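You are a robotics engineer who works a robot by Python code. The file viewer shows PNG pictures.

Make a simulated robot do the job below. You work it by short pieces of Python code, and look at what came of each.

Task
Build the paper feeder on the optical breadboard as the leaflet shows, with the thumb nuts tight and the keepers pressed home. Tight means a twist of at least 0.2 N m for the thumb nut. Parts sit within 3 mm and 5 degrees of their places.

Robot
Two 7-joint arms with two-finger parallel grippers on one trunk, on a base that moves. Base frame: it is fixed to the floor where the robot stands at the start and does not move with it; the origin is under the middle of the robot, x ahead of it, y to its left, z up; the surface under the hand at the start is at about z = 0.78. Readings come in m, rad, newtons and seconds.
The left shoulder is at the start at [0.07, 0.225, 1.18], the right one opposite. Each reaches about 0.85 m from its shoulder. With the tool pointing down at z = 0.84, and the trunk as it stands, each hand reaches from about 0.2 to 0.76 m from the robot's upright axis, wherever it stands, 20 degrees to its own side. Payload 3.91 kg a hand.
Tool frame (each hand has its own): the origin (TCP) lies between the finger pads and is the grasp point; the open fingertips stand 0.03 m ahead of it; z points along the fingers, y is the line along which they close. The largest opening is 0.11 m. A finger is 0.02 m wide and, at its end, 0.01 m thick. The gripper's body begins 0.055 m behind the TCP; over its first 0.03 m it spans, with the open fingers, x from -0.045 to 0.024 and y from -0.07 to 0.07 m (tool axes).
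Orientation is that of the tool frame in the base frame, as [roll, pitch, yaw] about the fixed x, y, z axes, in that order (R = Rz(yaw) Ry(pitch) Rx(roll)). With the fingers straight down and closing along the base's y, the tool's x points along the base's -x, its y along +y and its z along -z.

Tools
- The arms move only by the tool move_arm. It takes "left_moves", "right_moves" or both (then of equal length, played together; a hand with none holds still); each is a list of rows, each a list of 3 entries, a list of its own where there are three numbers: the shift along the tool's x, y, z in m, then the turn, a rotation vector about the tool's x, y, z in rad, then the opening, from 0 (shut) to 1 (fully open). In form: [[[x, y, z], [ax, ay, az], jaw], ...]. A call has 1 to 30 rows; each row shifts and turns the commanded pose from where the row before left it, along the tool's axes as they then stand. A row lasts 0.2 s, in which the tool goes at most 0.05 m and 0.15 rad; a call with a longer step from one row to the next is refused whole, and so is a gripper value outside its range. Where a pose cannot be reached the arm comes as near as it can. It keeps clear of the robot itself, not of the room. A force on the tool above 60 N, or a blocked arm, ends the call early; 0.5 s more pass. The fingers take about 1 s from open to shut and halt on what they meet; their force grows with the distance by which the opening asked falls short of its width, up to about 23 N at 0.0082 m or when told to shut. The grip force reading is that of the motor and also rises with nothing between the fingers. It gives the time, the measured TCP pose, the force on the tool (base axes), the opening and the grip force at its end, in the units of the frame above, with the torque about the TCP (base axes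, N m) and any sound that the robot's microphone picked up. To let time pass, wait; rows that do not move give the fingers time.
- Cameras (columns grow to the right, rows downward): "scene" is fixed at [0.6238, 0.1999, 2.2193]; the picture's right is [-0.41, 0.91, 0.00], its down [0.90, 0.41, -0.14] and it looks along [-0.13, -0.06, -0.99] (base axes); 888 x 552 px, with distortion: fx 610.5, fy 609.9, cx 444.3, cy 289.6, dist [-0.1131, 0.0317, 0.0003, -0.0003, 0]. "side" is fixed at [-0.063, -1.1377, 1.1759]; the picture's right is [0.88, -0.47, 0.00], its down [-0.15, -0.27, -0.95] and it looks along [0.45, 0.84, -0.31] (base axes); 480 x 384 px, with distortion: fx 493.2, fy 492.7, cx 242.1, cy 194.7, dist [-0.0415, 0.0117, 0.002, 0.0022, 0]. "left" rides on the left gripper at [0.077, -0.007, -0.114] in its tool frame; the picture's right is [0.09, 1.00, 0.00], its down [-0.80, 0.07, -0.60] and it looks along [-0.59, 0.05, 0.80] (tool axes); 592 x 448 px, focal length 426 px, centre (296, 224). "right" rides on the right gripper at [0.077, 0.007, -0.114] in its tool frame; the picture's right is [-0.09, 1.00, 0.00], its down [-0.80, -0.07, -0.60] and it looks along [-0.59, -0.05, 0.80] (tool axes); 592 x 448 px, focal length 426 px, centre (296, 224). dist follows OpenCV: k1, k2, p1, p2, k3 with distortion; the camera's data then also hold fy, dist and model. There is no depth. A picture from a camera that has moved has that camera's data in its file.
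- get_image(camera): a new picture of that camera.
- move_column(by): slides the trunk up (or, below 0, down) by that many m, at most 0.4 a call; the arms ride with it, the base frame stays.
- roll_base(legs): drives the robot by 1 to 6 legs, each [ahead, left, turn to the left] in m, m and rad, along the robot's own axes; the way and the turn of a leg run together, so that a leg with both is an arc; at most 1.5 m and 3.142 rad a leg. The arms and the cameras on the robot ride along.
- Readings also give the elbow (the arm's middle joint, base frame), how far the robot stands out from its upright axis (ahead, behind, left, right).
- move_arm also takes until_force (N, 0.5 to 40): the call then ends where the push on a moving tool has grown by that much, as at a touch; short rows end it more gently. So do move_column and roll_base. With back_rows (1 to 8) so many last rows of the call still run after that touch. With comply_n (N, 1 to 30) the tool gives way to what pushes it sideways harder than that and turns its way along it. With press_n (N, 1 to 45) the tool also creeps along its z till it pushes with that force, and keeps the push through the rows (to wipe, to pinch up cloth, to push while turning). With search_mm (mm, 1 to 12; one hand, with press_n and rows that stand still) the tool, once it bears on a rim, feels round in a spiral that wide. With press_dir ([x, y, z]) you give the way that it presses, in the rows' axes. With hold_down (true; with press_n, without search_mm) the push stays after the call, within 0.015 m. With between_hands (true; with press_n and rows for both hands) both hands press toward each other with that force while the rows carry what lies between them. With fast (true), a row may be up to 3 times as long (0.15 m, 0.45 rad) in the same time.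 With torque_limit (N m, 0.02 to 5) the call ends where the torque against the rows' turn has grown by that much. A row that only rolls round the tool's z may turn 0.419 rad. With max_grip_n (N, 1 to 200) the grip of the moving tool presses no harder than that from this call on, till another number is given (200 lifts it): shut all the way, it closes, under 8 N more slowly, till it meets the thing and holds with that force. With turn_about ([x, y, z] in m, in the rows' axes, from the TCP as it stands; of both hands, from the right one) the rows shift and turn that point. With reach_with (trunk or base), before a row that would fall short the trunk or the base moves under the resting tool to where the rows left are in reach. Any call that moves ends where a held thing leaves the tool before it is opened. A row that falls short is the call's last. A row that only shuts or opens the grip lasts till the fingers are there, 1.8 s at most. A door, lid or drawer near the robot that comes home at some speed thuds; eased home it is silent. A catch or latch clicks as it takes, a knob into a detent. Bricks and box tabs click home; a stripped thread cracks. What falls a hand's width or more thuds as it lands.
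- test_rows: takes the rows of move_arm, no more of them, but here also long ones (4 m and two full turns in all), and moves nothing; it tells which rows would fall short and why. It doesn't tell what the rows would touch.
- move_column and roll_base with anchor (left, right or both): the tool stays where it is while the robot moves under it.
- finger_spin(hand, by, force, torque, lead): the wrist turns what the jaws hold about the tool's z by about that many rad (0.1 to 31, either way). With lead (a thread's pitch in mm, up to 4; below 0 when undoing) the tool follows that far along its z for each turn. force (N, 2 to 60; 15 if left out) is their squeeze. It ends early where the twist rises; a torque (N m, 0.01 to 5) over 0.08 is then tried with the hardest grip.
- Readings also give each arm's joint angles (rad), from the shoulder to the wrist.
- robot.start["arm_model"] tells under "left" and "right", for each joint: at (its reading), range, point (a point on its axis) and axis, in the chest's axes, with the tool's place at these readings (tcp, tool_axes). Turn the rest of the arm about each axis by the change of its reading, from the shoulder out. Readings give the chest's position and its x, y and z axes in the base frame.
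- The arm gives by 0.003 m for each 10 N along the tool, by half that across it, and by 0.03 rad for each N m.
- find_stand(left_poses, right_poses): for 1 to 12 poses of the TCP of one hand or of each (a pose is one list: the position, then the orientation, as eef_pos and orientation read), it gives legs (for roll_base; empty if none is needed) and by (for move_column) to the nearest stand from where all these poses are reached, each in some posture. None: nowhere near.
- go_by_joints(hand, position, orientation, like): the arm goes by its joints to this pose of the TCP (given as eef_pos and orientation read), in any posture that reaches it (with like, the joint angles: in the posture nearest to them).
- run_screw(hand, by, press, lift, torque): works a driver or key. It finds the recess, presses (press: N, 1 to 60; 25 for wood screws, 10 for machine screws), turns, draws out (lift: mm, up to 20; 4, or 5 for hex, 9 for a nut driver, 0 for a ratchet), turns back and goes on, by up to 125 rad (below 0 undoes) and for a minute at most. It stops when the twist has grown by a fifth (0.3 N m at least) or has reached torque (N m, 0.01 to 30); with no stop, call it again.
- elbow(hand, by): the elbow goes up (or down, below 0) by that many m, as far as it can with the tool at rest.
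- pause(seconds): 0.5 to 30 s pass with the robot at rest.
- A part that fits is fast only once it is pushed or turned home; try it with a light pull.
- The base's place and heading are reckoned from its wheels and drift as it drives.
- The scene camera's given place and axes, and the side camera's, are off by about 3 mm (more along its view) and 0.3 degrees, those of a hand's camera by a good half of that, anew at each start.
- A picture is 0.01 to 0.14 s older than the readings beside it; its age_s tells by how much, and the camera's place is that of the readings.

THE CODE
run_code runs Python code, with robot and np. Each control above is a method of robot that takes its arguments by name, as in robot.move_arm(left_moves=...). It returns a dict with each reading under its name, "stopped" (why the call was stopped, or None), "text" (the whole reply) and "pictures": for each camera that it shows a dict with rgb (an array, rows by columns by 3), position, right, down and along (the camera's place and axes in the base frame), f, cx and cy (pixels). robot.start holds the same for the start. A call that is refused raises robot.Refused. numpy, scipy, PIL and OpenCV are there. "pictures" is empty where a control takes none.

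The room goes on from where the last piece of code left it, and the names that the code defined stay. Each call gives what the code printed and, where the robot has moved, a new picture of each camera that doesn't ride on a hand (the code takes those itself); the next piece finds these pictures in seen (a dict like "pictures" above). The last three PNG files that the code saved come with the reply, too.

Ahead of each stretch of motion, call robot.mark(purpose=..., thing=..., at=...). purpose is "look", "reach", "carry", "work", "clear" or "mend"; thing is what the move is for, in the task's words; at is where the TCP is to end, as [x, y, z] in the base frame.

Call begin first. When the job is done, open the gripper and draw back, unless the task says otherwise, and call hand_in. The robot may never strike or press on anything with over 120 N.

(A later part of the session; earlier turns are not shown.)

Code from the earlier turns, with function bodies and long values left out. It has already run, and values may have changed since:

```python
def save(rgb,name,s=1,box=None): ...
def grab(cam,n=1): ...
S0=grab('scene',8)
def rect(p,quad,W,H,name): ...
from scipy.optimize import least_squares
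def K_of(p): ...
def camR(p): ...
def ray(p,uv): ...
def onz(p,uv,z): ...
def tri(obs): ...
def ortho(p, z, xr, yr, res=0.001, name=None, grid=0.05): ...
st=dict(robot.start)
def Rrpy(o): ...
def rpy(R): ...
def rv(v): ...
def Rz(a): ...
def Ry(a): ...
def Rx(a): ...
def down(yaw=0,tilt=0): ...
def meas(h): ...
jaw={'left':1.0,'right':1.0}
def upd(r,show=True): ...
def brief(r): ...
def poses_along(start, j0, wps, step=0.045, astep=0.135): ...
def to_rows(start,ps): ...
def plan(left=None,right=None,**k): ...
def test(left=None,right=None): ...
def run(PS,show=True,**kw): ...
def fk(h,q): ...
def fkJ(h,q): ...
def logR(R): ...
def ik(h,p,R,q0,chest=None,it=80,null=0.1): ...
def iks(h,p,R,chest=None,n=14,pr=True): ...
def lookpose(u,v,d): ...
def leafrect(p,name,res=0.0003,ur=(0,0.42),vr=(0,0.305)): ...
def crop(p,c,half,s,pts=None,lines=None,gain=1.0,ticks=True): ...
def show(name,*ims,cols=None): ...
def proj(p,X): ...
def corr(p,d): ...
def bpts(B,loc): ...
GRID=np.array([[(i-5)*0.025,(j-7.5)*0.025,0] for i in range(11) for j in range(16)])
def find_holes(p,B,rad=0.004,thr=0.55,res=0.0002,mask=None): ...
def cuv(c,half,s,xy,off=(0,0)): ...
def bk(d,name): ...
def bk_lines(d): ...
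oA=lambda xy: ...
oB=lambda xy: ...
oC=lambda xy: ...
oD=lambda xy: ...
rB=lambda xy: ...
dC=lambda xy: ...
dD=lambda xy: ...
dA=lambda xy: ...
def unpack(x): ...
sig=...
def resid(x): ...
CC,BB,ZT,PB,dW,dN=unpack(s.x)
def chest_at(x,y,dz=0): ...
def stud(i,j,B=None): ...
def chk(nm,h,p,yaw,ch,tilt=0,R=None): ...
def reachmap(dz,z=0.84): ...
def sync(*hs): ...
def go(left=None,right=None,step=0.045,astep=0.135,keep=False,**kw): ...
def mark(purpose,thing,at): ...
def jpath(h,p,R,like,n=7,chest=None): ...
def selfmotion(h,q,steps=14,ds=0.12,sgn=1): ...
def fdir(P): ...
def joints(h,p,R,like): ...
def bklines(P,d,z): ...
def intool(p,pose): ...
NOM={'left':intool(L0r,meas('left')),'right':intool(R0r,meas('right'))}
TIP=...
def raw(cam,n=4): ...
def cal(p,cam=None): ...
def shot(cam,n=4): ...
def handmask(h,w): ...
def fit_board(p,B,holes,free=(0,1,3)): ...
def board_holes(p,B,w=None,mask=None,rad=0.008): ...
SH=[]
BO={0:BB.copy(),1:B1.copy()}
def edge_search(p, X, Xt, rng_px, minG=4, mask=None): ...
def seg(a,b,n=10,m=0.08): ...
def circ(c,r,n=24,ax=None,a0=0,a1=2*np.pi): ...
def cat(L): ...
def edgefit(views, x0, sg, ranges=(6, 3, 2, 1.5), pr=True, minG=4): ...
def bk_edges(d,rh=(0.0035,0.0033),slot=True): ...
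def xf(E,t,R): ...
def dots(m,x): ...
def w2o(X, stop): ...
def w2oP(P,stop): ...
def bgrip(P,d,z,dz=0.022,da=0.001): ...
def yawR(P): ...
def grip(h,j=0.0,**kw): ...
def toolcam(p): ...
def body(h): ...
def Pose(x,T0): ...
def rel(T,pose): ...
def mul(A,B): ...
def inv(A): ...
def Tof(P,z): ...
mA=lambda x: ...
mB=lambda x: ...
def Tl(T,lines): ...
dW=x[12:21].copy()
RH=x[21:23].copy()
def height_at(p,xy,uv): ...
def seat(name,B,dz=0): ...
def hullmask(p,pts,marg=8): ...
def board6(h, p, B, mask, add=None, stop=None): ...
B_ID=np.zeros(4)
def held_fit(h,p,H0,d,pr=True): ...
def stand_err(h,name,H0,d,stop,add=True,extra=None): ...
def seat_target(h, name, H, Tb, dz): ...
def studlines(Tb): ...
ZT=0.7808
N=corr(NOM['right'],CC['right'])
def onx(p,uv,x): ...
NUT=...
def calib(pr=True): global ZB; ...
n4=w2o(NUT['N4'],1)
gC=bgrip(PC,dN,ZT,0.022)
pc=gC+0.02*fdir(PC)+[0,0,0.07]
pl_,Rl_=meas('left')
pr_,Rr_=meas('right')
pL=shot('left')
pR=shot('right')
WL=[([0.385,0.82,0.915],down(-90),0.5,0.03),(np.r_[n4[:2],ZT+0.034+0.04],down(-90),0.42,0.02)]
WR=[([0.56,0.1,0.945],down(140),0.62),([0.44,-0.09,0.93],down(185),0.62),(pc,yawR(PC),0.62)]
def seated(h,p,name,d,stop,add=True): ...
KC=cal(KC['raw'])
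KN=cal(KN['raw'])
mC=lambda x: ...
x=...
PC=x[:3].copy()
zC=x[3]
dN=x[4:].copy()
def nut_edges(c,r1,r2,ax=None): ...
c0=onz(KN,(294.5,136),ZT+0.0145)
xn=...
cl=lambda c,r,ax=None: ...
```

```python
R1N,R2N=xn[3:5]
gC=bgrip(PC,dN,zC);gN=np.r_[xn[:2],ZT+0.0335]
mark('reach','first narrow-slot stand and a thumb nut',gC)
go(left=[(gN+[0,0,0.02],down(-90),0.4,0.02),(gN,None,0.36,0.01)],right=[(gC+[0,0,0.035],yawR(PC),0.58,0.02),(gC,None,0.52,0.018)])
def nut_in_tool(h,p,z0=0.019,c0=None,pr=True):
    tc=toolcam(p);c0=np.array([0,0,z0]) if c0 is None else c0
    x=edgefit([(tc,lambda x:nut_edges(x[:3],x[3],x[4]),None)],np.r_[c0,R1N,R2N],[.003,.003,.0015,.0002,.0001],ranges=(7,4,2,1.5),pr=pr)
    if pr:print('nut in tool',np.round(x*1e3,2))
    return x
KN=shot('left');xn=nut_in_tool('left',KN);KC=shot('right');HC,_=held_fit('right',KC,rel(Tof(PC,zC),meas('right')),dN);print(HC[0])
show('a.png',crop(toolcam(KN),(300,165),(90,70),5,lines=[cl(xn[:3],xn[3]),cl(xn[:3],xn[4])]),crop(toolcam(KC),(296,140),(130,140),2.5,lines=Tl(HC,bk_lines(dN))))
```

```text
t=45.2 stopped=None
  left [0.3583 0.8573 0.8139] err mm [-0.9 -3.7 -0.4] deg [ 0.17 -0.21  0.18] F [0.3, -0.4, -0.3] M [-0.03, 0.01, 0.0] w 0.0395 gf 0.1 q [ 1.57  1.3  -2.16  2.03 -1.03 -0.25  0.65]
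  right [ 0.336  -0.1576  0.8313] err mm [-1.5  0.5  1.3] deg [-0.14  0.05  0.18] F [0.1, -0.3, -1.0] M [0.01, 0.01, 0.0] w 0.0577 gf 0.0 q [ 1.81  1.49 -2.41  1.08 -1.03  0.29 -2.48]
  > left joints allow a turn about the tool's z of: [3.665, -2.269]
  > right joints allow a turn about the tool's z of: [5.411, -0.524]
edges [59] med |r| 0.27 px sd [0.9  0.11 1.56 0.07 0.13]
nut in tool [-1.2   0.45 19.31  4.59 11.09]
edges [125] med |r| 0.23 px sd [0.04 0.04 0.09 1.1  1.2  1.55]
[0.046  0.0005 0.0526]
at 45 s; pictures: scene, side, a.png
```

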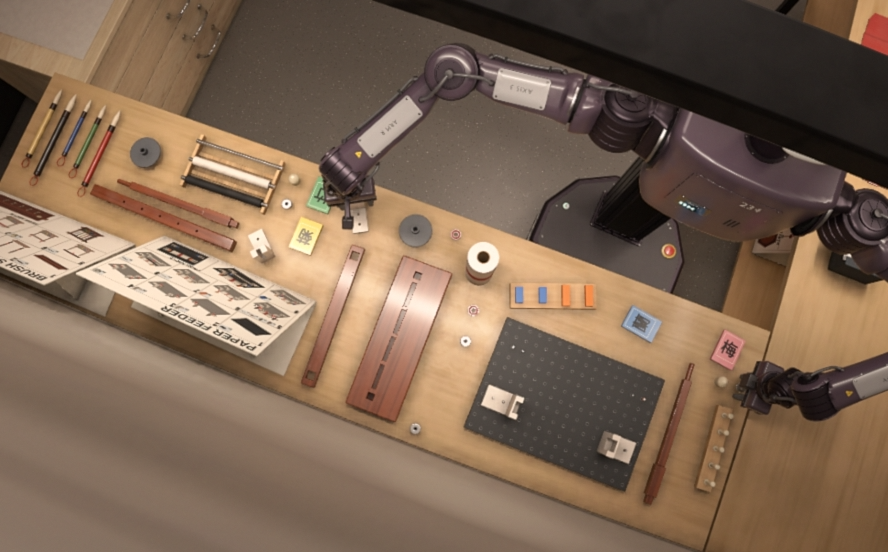

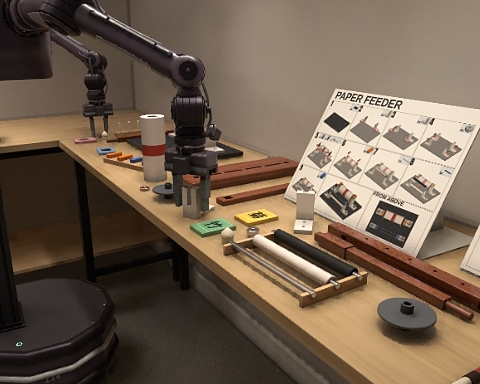

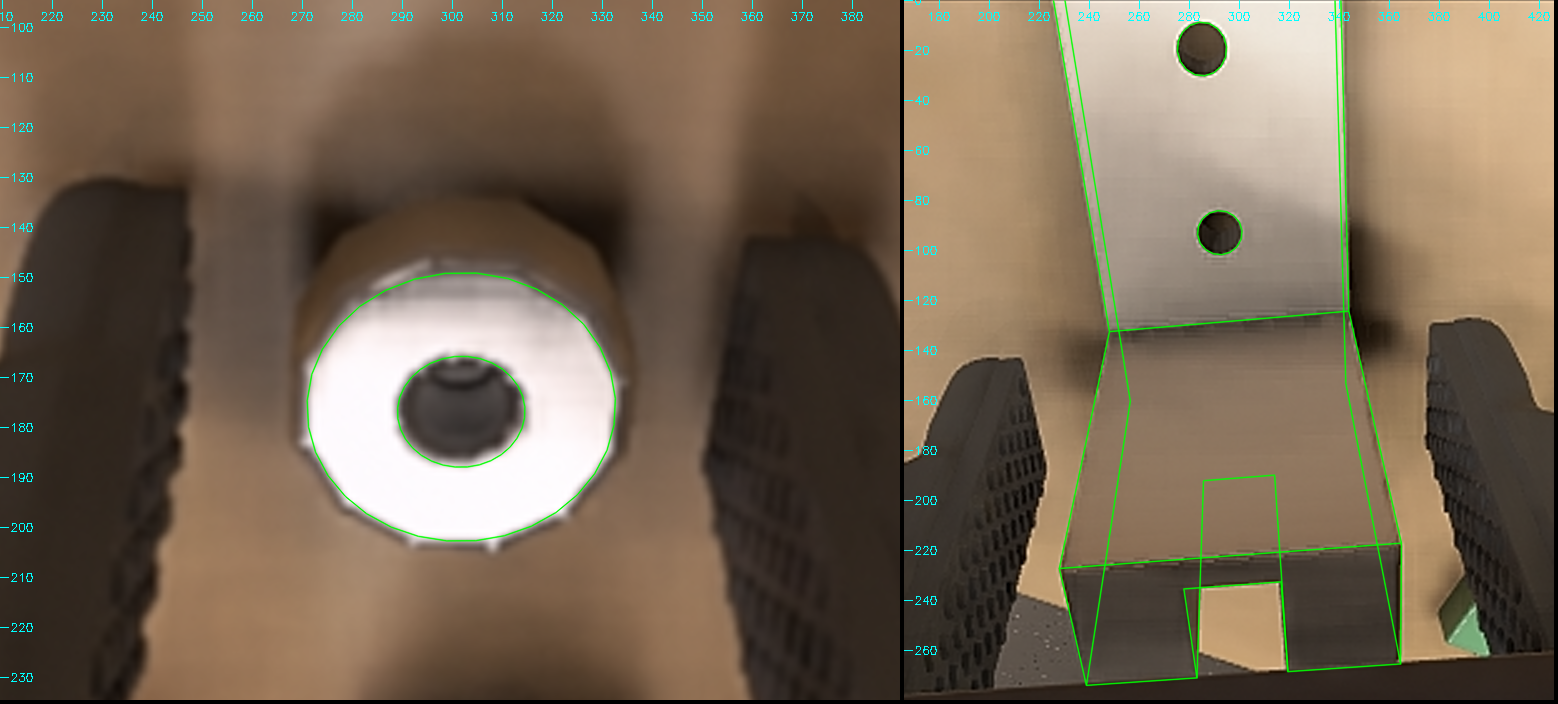

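```python
r=upd(robot.move_arm(left_moves=[[[-0.001,0.0004,0],[0,0,0],0.34],[[0,0,0],[0,0,0],0.0]],right_moves=[[[0,0.0004,0],[0,0,0],0.5],[[0,0,0],[0,0,0],0.0]]));jaw['left']=jaw['right']=0
KN=shot('left');xn=nut_in_tool('left',KN);KC=shot('right');HC,_=held_fit('right',KC,HC,dN);print(HC[0])
show('a.png',crop(toolcam(KN),(300,165),(70,60),8,lines=[cl(xn[:3],xn[3]),cl(xn[:3],xn[4])],gain=1.4))
```

```text
t=46.2 stopped=None
  left [0.359  0.859  0.8128] err mm [-0.2 -2.  -1.5] deg [ 0.29 -0.15  0.18] F [0.2, -0.4, 0.4] M [-0.01, 0.01, 0.03] w 0.0247 gf 23.2 q [ 1.57  1.3  -2.16  2.03 -1.03 -0.25  0.66]
  right [ 0.3383 -0.1582  0.8321] err mm [ 0.8 -0.1  2.1] deg [0.01 0.15 0.12] F [0.3, 0.8, 0.9] M [-0.03, -0.03, 0.02] w 0.0375 gf 23.0 q [ 1.8   1.48 -2.41  1.07 -1.03  0.3  -2.48]
  > left joints allow a turn about the tool's z of: [3.665, -2.269]
  > right joints allow a turn about the tool's z of: [5.411, -0.524]
edges [57] med |r| 0.28 px sd [0.76 0.09 1.31 0.06 0.11]
nut in tool [-1.03  0.01 19.57  4.49 11.29]
edges [119] med |r| 0.24 px sd [0.05 0.03 0.12 1.32 1.75 1.83]
[ 0.0458 -0.0002  0.052 ]
at 46 s; pictures: scene, side, a.png
```

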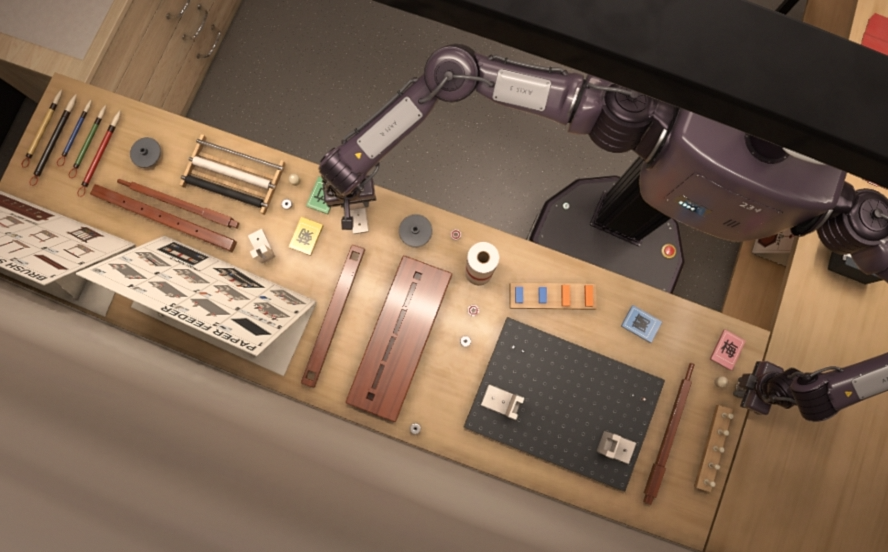

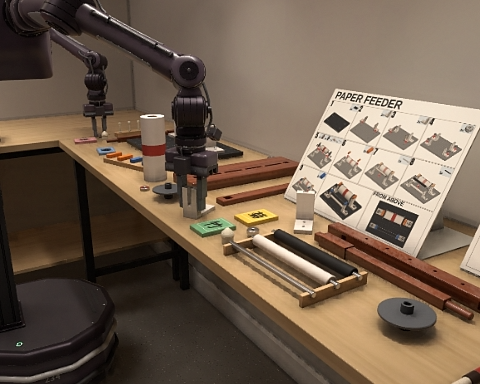

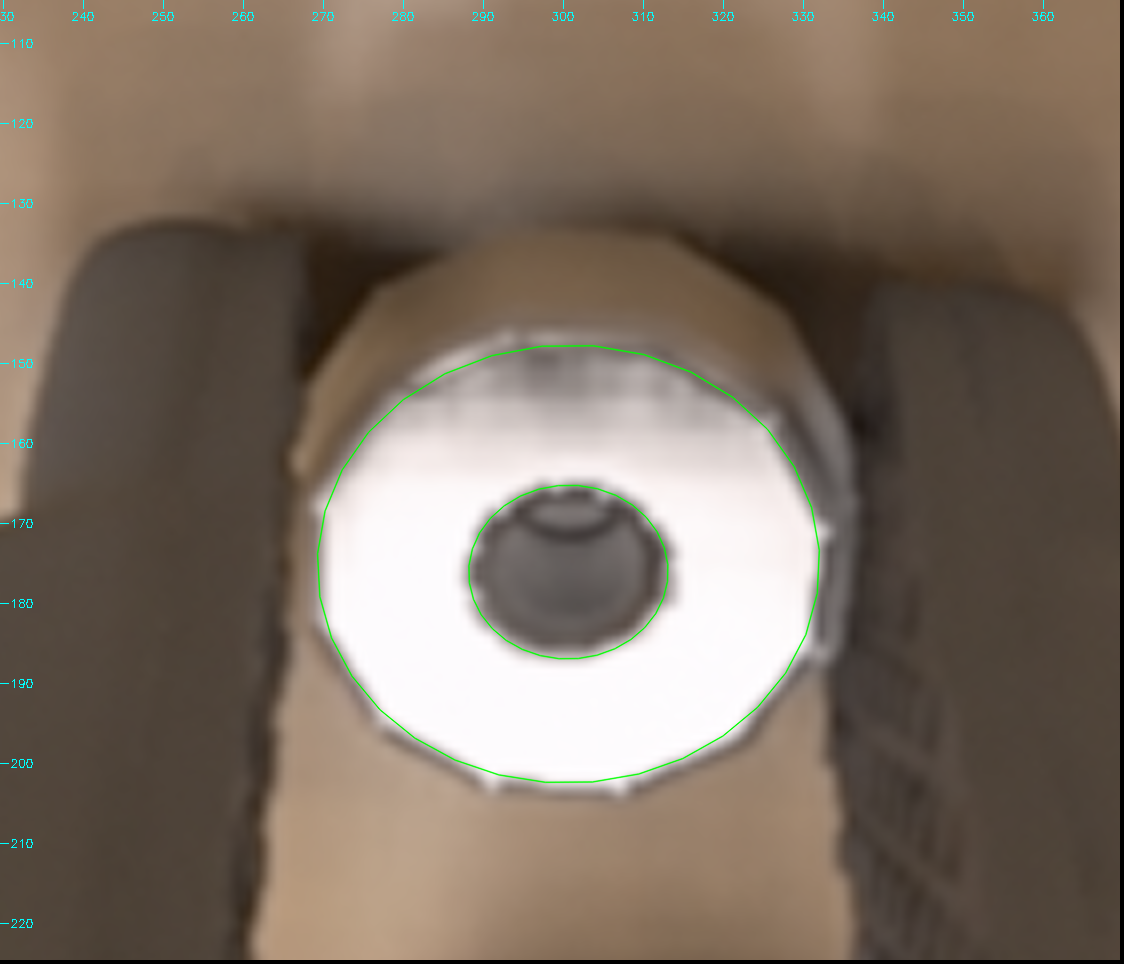

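```python
sync();pl_,Rl_=meas('left');pr_,Rr_=meas('right')
tr=mul(seat('NL',BO[1],0.030),inv(HC))
WL=[(pl_+[0,0,0.04],None,0,0.02),([0.39,0.87,0.93],None,0,0.03)]
WR=[(pr_+[0,0,0.03],None,0,0.02),(pr_+[0.025,0.015,0.07],None,0),([0.49,-0.02,0.93],down(222),0),([0.54,0.13,0.935],down(236),0),([0.505,0.36,0.925],down(258),0),(tr[0]+[0,0,0.014],tr[1],0),(tr[0],None,0,0.01)]
r=test(left=WL,right=WR)
if 'every row' in r['text']:
    mark('carry','narrow-slot stand onto the near left studs',tr[0]-[0,0,0.03])
    go(left=WL,right=WR)
    pR,HC,TbR=stand_err('right','NL',HC,dN,1)
    show('a.png',crop(toolcam(pR),(296,140),(296,140),2,lines=studlines(TbR)))
```

```text
every row is in reach
t=52.6 stopped=None
  left [0.3924 0.8728 0.9309] err mm [2.4 2.8 0.9] deg [-0.11 -0.06 -0.  ] F [-0.2, 0.0, 0.5] M [0.0, -0.01, 0.01] w 0.0247 gf 22.8 q [ 1.85  1.37 -2.01  2.1  -1.4  -0.04  0.71]
  right [0.4881 0.6    0.8773] err mm [ 2.3 -0.5 -3. ] deg [ 0.14 -0.17 -0.24] F [0.9, 0.6, 0.1] M [0.01, -0.01, -0.02] w 0.0375 gf 22.7 q [ 1.61 -0.08 -1.95  1.27 -1.21  0.13 -1.8 ]
  > left joints allow a turn about the tool's z of: [3.665, -2.269]
  > right joints allow a turn about the tool's z of: [4.887, -1.571]
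edges [113] med |r| 0.25 px sd [0.05 0.03 0.12 1.33 1.58 1.75]
holes 14 free z [0.5659 0.4844 0.7977 0.0393] rms 0.11 | fixed z [0.5658 0.4846 0.7983 0.0394] rms 0.47
right moved in hand [ 0.  -0.  -0.5  3.2 -8.8  1. ] | off seat mm [ 4.73  0.84 27.83] deg [-0.57  0.04 -0.25]
at 53 s; pictures: scene, side, a.png
```

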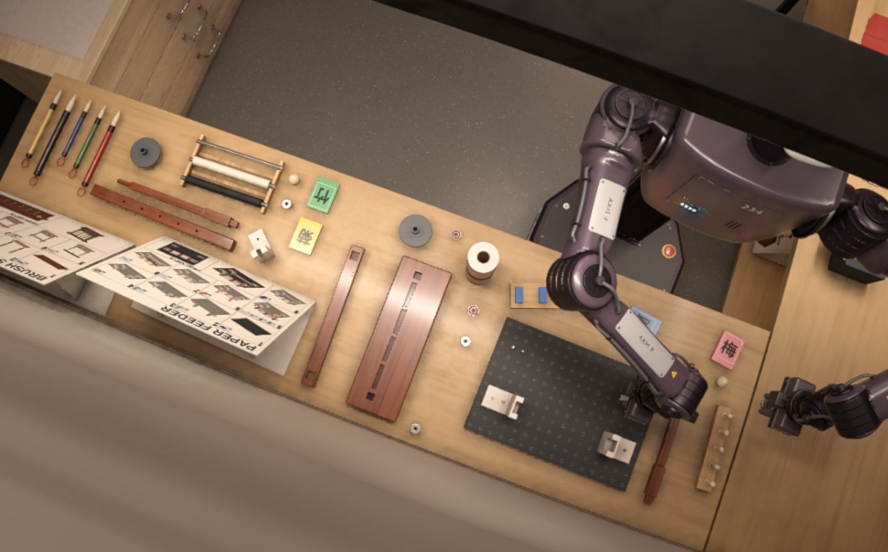

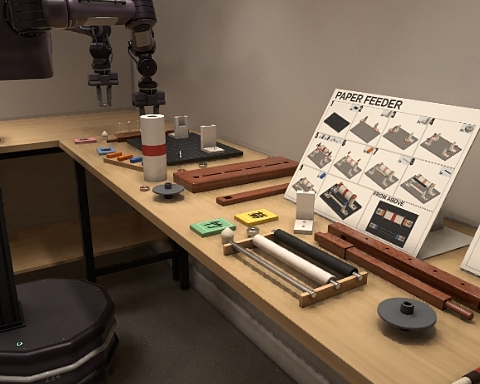

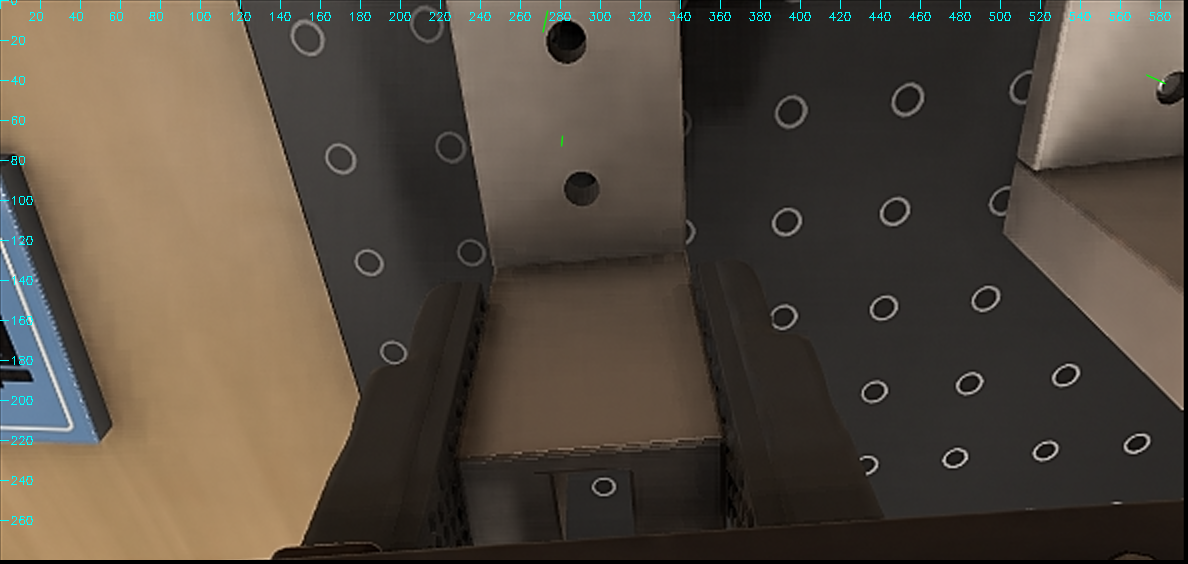

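```python
tr=seat_target('right','NL',HC,TbR,0.0245)
go(right=[(*tr,0,0.005)])
pR,HC,TbR=stand_err('right','NL',HC,dN,1,False)
```

```text
t=53.3 stopped=None
  left [0.3925 0.873  0.9311] err mm [0.1 0.2 0.2] deg [0. 0. 0.] F [-0.1, 0.2, -0.8] M [-0.02, -0.01, -0.02] w 0.0247 gf 23.2 q [ 1.85  1.37 -2.01  2.1  -1.4  -0.04  0.71]
  right [0.4849 0.5963 0.8734] err mm [ 1.3 -2.2 -0.1] deg [-0.69  0.13  0.21] F [1.1, 0.0, 0.1] M [0.02, 0.01, -0.02] w 0.0375 gf 22.8 q [ 1.6  -0.07 -1.95  1.29 -1.21  0.12 -1.8 ]
  > right joints allow a turn about the tool's z of: [4.887, -1.571]
edges [113] med |r| 0.24 px sd [0.05 0.03 0.12 1.33 1.52 1.84]
holes 13 free z [0.5634 0.4843 0.7982 0.0391] rms 0.06 | fixed z [0.5634 0.4843 0.7983 0.0391] rms 0.11
right moved in hand [ 0.1  0.  -0.2  0.4 -1.3  0.3] | off seat mm [ 0.35 -1.14 24.31] deg [-0.72  0.08  0.2 ]
at 53 s; pictures: scene, side
```

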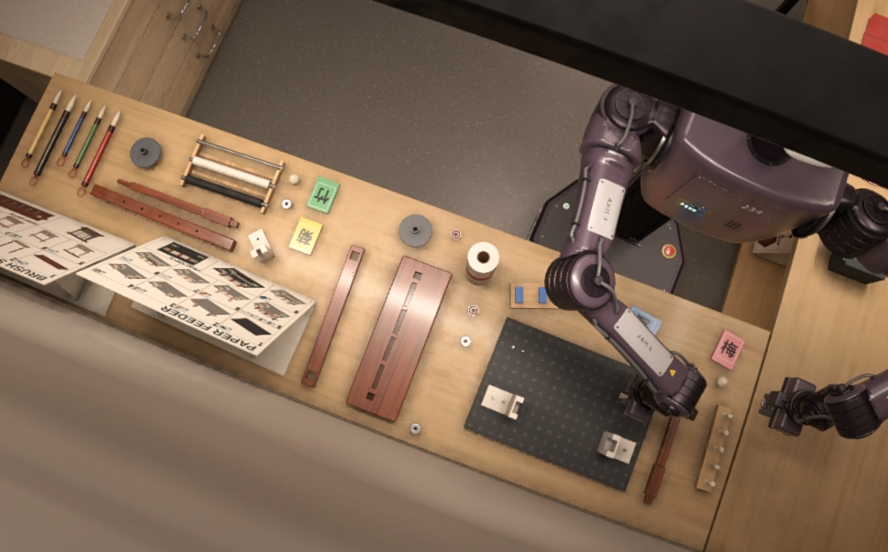

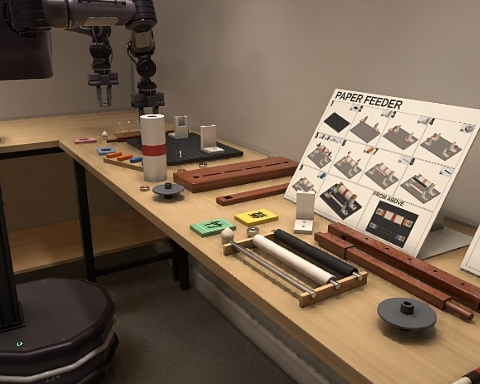

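```python
def seat_shift(h,name,H,Tb,dz):
    Hb=rel(H,Tb);d=seat(name,B_ID,dz)[0]-Hb[0];p,R=meas(h);return p+R@Tb[1]@d
t=seat_shift('right','NL',HC,TbR,0.022)
go(right=[(t,None,0,0.003),(t-[0,0,0.024],None,0,0.004)],until_force=6)
pR,HC,TbR=stand_err('right','NL',HC,dN,1,False)
show('a.png',crop(toolcam(pR),(288,70),(100,70),4,lines=studlines(TbR),gain=1.5))
```

```text
t=54.4 stopped=stopped in row 3 (right hand): the force on the tool changed by as much as was asked; the commanded pose now lies on the row's line, as far along as the tool got
  left [0.3924 0.8731 0.9309] err mm [-0.1  0.1 -0.2] deg [-0.11  0.06  0.  ] F [0.1, -0.3, -1.3] M [-0.04, 0.0, -0.03] w 0.0247 gf 23.2 q [ 1.85  1.37 -2.01  2.1  -1.4  -0.04  0.71]
  right [0.482  0.5984 0.8698] err mm [-2.5  1.  22.7] deg [ 0.46 -0.15 -0.  ] F [0.9, 0.3, -0.3] M [0.04, -0.01, 0.01] w 0.0375 gf 22.8 q [ 1.59 -0.06 -1.95  1.31 -1.2   0.11 -1.79]
  > right joints allow a turn about the tool's z of: [4.887, -1.571]
  > stopped in row 3 (right hand): the force on the tool changed by as much as was asked; the commanded pose now lies on the row's line, as far along as the tool got
edges [110] med |r| 0.29 px sd [0.06 0.05 0.16 1.38 2.02 2.07]
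holes 13 free z [0.5642 0.4842 0.7973 0.041 ] rms 0.14 | fixed z [0.5639 0.4846 0.7983 0.0412] rms 0.81
right moved in hand [-0.1 -0.   0.4 -2.6  4.9 -0.9] | off seat mm [-2.23 -0.25 21.  ] deg [ 0.06 -0.11  0.25]
at 54 s; pictures: scene, side, a.png
```

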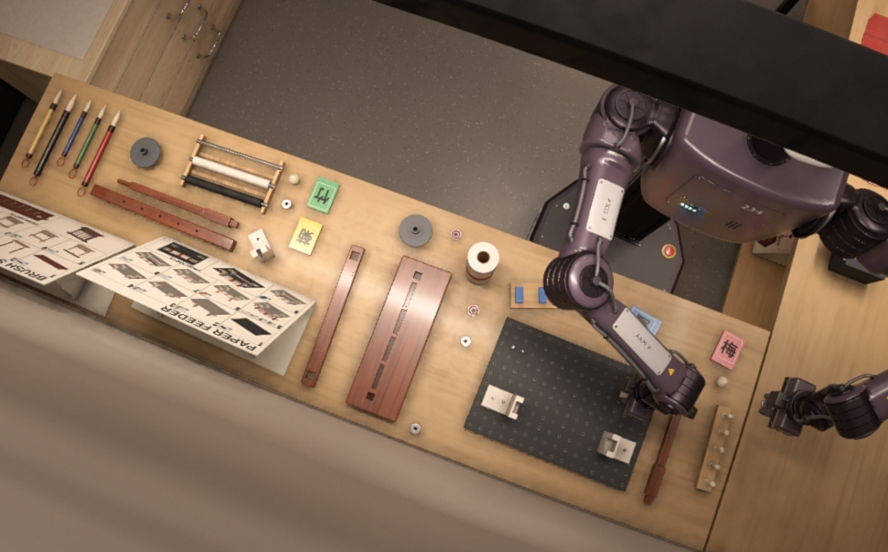

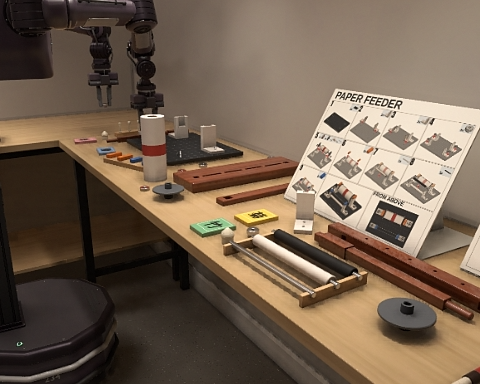

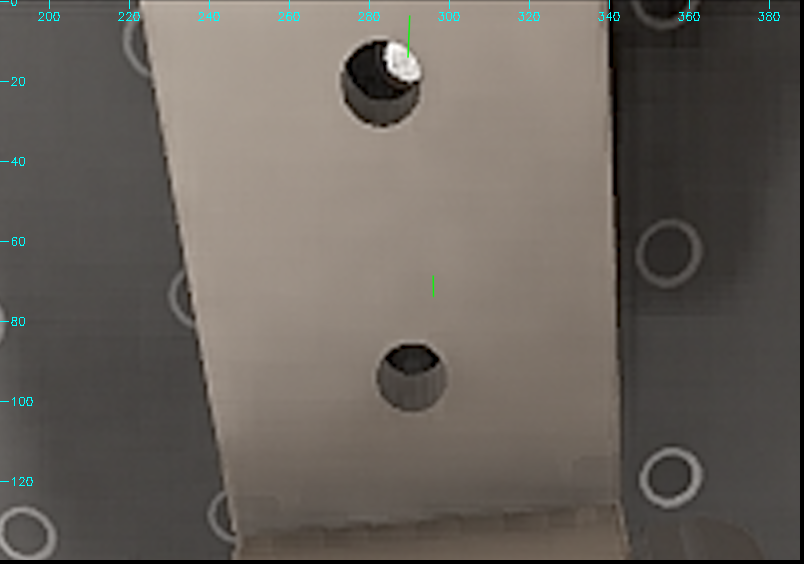

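```python
t=seat_shift('right','NL',HC,TbR,0.0212)
go(right=[(t,None,0,0.003),(t-[0,0,0.023],None,0,0.004)],until_force=6)
pR,HC,TbR=stand_err('right','NL',HC,dN,1,False)
show('a.png',crop(toolcam(pR),(288,70),(100,70),4,lines=studlines(TbR),gain=1.5))
```

```text
t=56.6 stopped=stopped in row 7 (right hand): the force on the tool changed by as much as was asked; the commanded pose now lies on the row's line, as far along as the tool got
  left [0.3924 0.8729 0.931 ] err mm [ 0.  -0.2  0.1] deg [ 0.11  0.   -0.  ] F [-0.1, -0.4, -1.4] M [-0.02, 0.0, -0.02] w 0.0247 gf 23.7 q [ 1.85  1.37 -2.01  2.1  -1.4  -0.04  0.71]
  right [0.4836 0.598  0.8496] err mm [-0.6 -0.7  2.6] deg [-0.18  0.11  0.06] F [-0.4, -2.0, 0.1] M [-0.13, 0.01, 0.01] w 0.0375 gf 22.8 q [ 1.56 -0.09 -1.98  1.25 -1.17  0.1  -1.81]
  > right joints allow a turn about the tool's z of: [4.887, -1.571]
  > stopped in row 7 (right hand): the force on the tool changed by as much as was asked; the commanded pose now lies on the row's line, as far along as the tool got
edges [109] med |r| 0.25 px sd [0.06 0.04 0.12 1.33 1.5  1.95]
holes 11 free z [0.5644 0.4841 0.7993 0.0402] rms 0.11 | fixed z [0.5647 0.4837 0.7983 0.0399] rms 0.99
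right moved in hand [ 0.1  0.  -0.4  1.7 -2.1  0.1] | off seat mm [0.26 0.34 0.77] deg [-0.3   0.03  0.24]
at 57 s; pictures: scene, side, a.png
```

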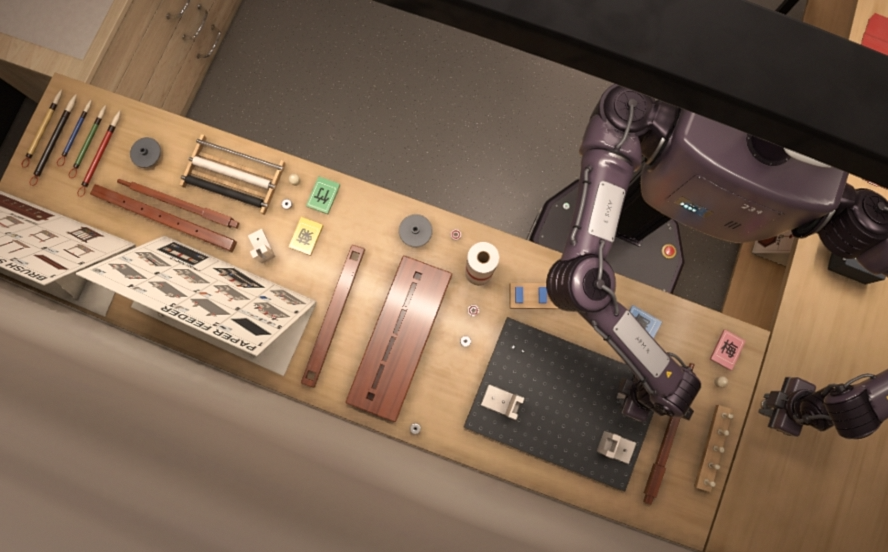

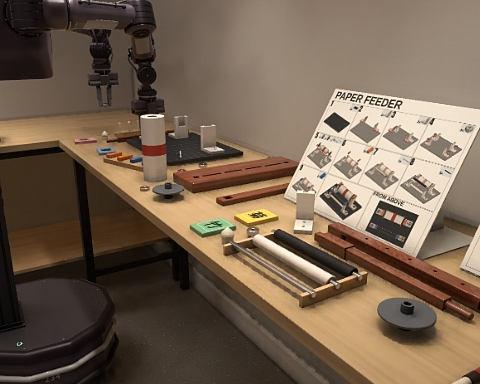

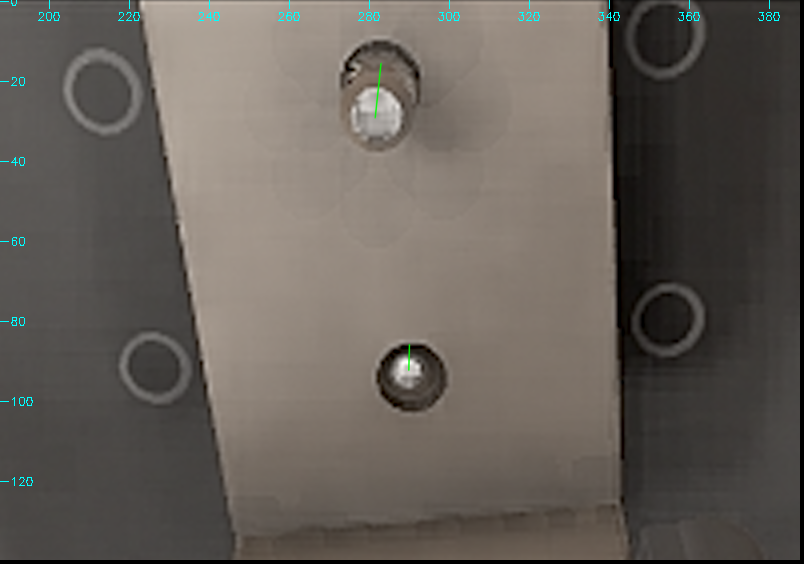

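```python
pr_,Rr_=meas('right')
mark('clear','narrow-slot stand',pr_+[0,0,0.1])
grip('right',0.55)
go(right=[(pr_+[0,0,0.065],None,0.55,0.035),(pr_+[0,-0.04,0.11],down(250),0.6)],show=False)
pR=shot('right');calib(False)
mark('reach','second narrow-slot stand',[0.53,-0.32,0.9])
x_,y_,h_=st['robot x, y, heading']
upd(robot.roll_base(legs=[[0.115-x_,0.29-y_,0.0]]));print(st['robot x, y, heading'],st['chest position'])
pL=shot('left');pR2=shot('right')
show('a.png',crop(pL,(296,140),(296,140),1.6),crop(pR2,(296,140),(296,140),1.6))
```

```text
t=57.5 stopped=None
  left [0.3923 0.8731 0.9311] err mm [-0.1  0.   0.2] deg [-0.06 -0.17 -0.11] F [0.0, -0.2, -0.8] M [-0.01, 0.0, -0.04] w 0.0247 gf 22.8 q [ 1.85  1.37 -2.01  2.1  -1.4  -0.04  0.71]
  right [0.4847 0.6005 0.8499] err mm [1.1 2.5 0.3] deg [0. 0. 0.] F [-0.2, 0.0, 0.2] M [0.01, -0.03, 0.0] w 0.0603 gf 0.1 q [ 1.56 -0.09 -1.98  1.25 -1.17  0.11 -1.82]
  > right joints allow a turn about the tool's z of: [4.887, -1.571]
t=61.8 stopped=None
  left [0.4902 0.6418 0.9316] err mm [  97.9 -231.3    0.5] deg [0.23 0.12 0.23] F [0.0, -0.3, -0.7] M [0.05, 0.03, 0.03] w 0.0247 gf 23.3 q [ 1.85  1.37 -2.01  2.1  -1.4  -0.04  0.71]
  right [0.5823 0.326  0.9611] err mm [  98.7 -232.     1.5] deg [ 0.18 -0.35  0.13] F [-0.8, 0.0, 0.2] M [0.01, 0.01, 0.0] w 0.0659 gf 0.0 q [ 1.84  0.09 -1.93  1.54 -1.24  0.27 -1.33]
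[0.1201, 0.2967, 0.006] [0.1241, 0.2949, 1.2329]
at 62 s; pictures: scene, side, a.png
```

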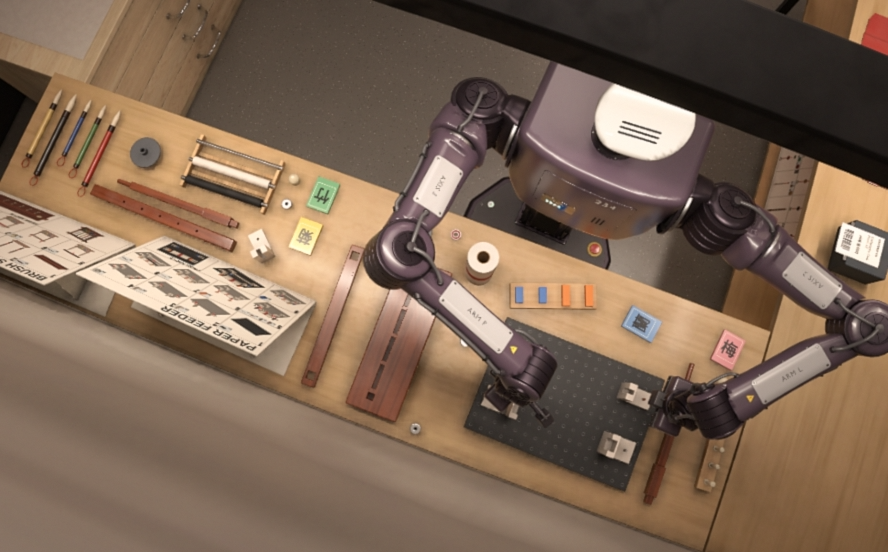

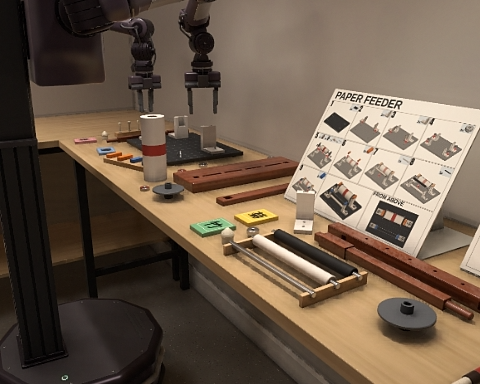

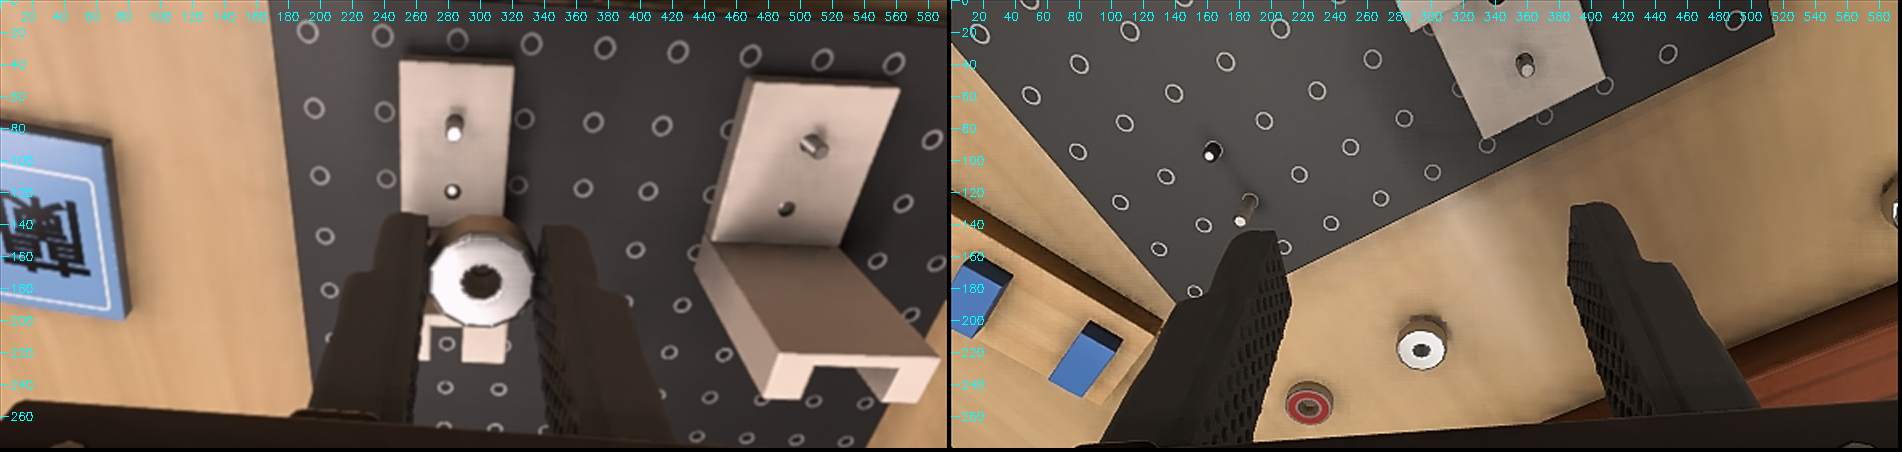

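```python
PLACED=['FL','FR','NL']
def dims(n): return dW if n[0]=='F' else dN
def standmask(p,stop,skip=(),marg=8):
    ms=[]
    for n in PLACED:
        if n in skip:continue
        d=dims(n);T=seat(n,BO[stop])
        for part in(['ft+','ft-','fb+','fb-','kn+','kn-','bi+','bi-'],['to+','to-','ti+','ti-','kn+','kn-','bi+','bi-']):
            X=np.array([bk(d,k) for k in part])@T[1].T+T[0]
            if ((X-p['position'])@p['along']).min()>0.02: ms.append(hullmask(p,X,marg))
    return lambda c:all(m(c) for m in ms)
BO[2]=BO[1].copy()
for h,p in(('left',pL),('right',pR2)):
    p=cal(p['raw'])|{'raw':p['raw']};H,b=board_holes(p,BO[2],mask=standmask(p,2),rad=0.01);SH.append((h,p['raw'],2,H));BO[2]=np.r_[b[:2],ZB,b[3]]
calib()
PD=w2oP(PB['D'],2);gD=bgrip(PD,dN,ZT);pd=gD+0.02*fdir(PD)+[0,0,0.07]
sync();WR=[([0.55,0.0,0.955],down(150),0.6),([0.525,-0.27,0.93],down(70),0.6),(pd,yawR(PD),0.6,0.03)]
r=test(right=WR)
if 'every row' in r['text']:
    go(right=WR);KD=shot('right')
    mD=lambda x:xf(bk_edges(dN,RH),np.r_[x[0:2],x[3]],Rz(x[2]))
    x=edgefit([(KD,mD,None)],np.r_[PD,ZT],[.005,.005,.05,.002],ranges=(12,8,5,3,2,1.5));print(PD,x);PD=x[:3];zD=x[3]
    show('a.png',crop(KD,(296,140),(296,140),2,lines=bklines(PD,dN,zD)))
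```

```text
holes 24 free z [0.5643 0.4863 0.7977 0.0407] rms 0.18 | fixed z [0.5641 0.4864 0.7985 0.0405] rms 0.49
holes 24 free z [0.5638 0.4839 0.7986 0.0404] rms 0.05 | fixed z [0.5637 0.4839 0.7985 0.0404] rms 0.07
cams {'left': array([-0.0012,  0.0002,  0.    , -0.0013,  0.0014, -0.0008]), 'right': array([-0.0006,  0.0019,  0.0019, -0.0002,  0.0012, -0.0035])} tip [0.0096 0.0009 0.0299] rms 0.29435791179090653
boards {0: array([0.5605, 0.4801, 0.7984, 0.0398]), 1: array([0.5657, 0.4866, 0.7984, 0.0409]), 2: array([0.5638, 0.4848, 0.7984, 0.04  ])}
shot errs [[ 0.81 -0.6   0.85 -1.38  0.19  1.12]
 [ 0.99  0.78  2.02  0.99 -1.47  1.01]
 [ 0.91 -0.24 -0.13  0.42 -0.49  0.95]
 [-0.38 -0.95 -1.44 -1.44  0.04  1.53]
 [-0.33  0.81  0.06  2.39  0.7  -0.49]
 [-0.13 -0.55 -0.25 -0.94  0.79  0.01]]
every row is in reach
t=68.3 stopped=None
  left [0.49   0.6405 0.9316] err mm [-0.2 -1.3  0. ] deg [ 0.   -0.11 -0.  ] F [0.3, -0.3, -0.6] M [0.0, 0.01, 0.05] w 0.0247 gf 23.0 q [ 1.85  1.37 -2.01  2.09 -1.39 -0.04  0.7 ]
  right [ 0.523  -0.3211  0.8984] err mm [-1.8  0.5 -2.3] deg [-0.02  0.06  0.1 ] F [-0.3, -0.8, 0.3] M [-0.01, 0.0, 0.01] w 0.0659 gf 0.2 q [ 1.81  1.39 -2.14  1.18 -1.27  0.16  0.47]
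  > right joints allow a turn about the tool's z of: [2.443, -3.491]
edges [145] med |r| 0.18 px sd [0.06 0.06 1.1  0.17]
[ 0.5083 -0.3427 -2.2377] [ 0.5121 -0.3469 -2.243   0.7795]
at 68 s; pictures: scene, side, a.png
```

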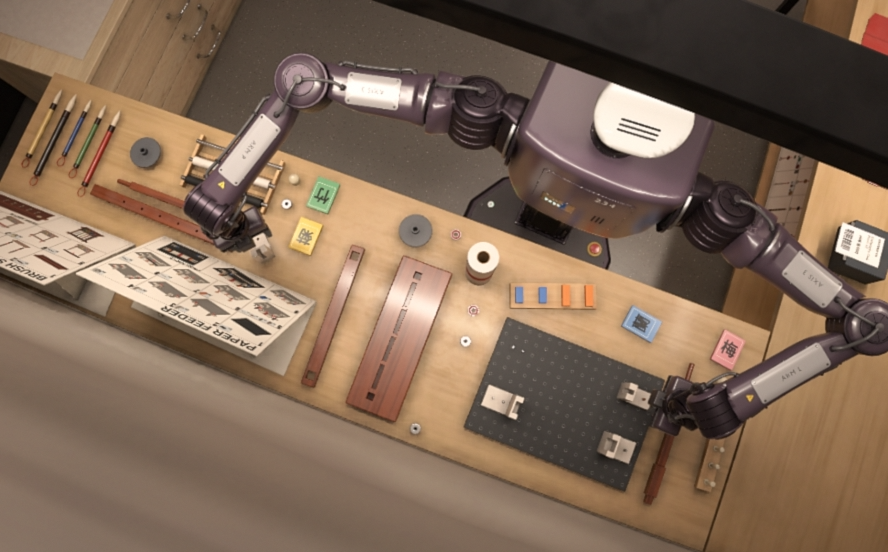

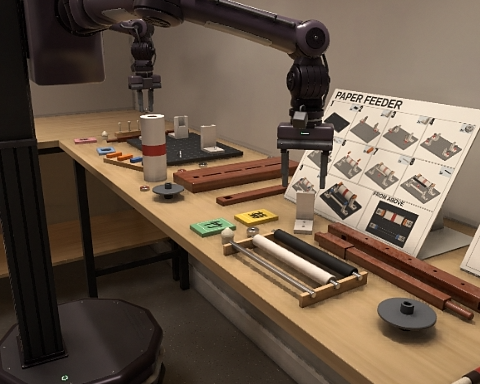

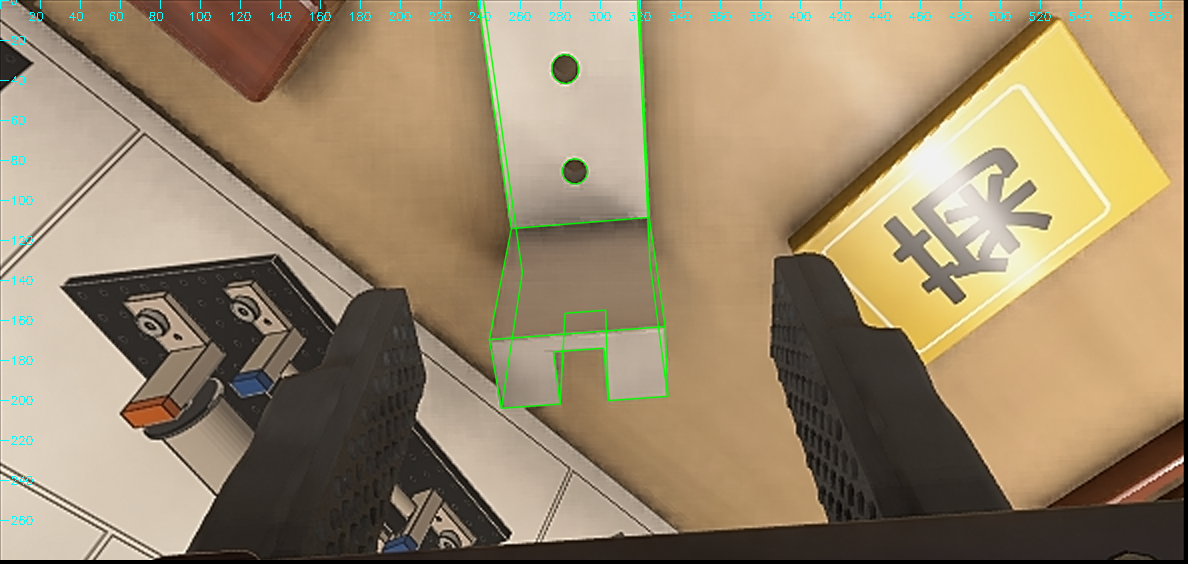

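```python
gD=bgrip(PD,dN,zD)
mark('reach','second narrow-slot stand',gD)
go(right=[(gD+[0,0,0.035],yawR(PD),0.55,0.02),(gD,None,0.5,0.018)],show=False)
grip('right')
KD=shot('right');HD,_=held_fit('right',KD,rel(Tof(PD,zD),meas('right')),dN);print(HD)
sync();pr_,Rr_=meas('right');tr=mul(seat('NR',BO[2],0.030),inv(HD))
WR=[(pr_+[0,0,0.03],None,0,0.02),(pr_+[-0.005,0.03,0.07],None,0),([0.535,0.14,0.915],down(85),0),(tr[0]+[0,0,0.014],tr[1],0),(tr[0],None,0,0.007)]
r=test(right=WR)
if 'every row' in r['text'] and abs(st['right_grip_width']-0.0375)<0.002:
    mark('carry','narrow-slot stand onto the near right studs',tr[0]-[0,0,0.03])
    go(right=WR)
    pR,HD,TbR=stand_err('right','NR',HD,dN,2)
    show('a.png',crop(toolcam(pR),(296,140),(296,140),2,lines=studlines(TbR)))
```

```text
t=70.9 stopped=None
  left [0.49   0.6406 0.9316] err mm [0.  0.1 0. ] deg [0. 0. 0.] F [0.0, -0.3, 0.0] M [-0.01, 0.0, 0.03] w 0.0247 gf 23.5 q [ 1.85  1.37 -2.01  2.09 -1.39 -0.04  0.7 ]
  right [ 0.5433 -0.3132  0.8278] err mm [ 2.1 -2.9 -1.5] deg [ 0.3  0.1 -0. ] F [-0.2, -0.1, 0.2] M [0.0, -0.02, -0.01] w 0.0379 gf 23.1 q [ 1.57  1.25 -2.15  1.06 -1.05  0.27  0.57]
  > right joints allow a turn about the tool's z of: [2.618, -3.665]
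edges [93] med |r| 0.31 px sd [0.05 0.04 0.15 2.33 2.17 2.24]
(array([0.0477, 0.0011, 0.0483]), array([[ 0.9994,  0.0344, -0.0034],
       [ 0.0345, -0.9977,  0.059 ],
       [-0.0014, -0.0591, -0.9983]]))
every row is in reach
t=76.4 stopped=None
  left [0.4914 0.6409 0.9312] err mm [ 1.4  0.3 -0.4] deg [0. 0. 0.] F [0.3, 0.5, -0.5] M [-0.01, 0.01, -0.02] w 0.0247 gf 22.8 q [ 1.87  1.37 -2.02  2.1  -1.4  -0.04  0.71]
  right [0.4967 0.3688 0.876 ] err mm [ 0.9  1.6 -0.7] deg [-0.09  0.14 -0.32] F [-0.3, 0.3, -0.3] M [-0.05, -0.01, 0.03] w 0.0379 gf 23.0 q [ 1.65 -0.05 -1.96  1.59 -1.18  0.13  1.57]
  > right joints allow a turn about the tool's z of: [1.571, -2.967]
edges [109] med |r| 0.24 px sd [0.05 0.04 0.11 1.17 1.45 1.76]
holes 12 free z [0.5665 0.4825 0.7988 0.0416] rms 0.15 | fixed z [0.5665 0.4827 0.7984 0.0416] rms 0.30
right moved in hand [ -0.    0.3  -0.1 -40.9 -10.3   0.4] | off seat mm [-1.11  5.14 30.79] deg [ 0.53  2.46 -0.3 ]
at 76 s; pictures: scene, side, a.png
```

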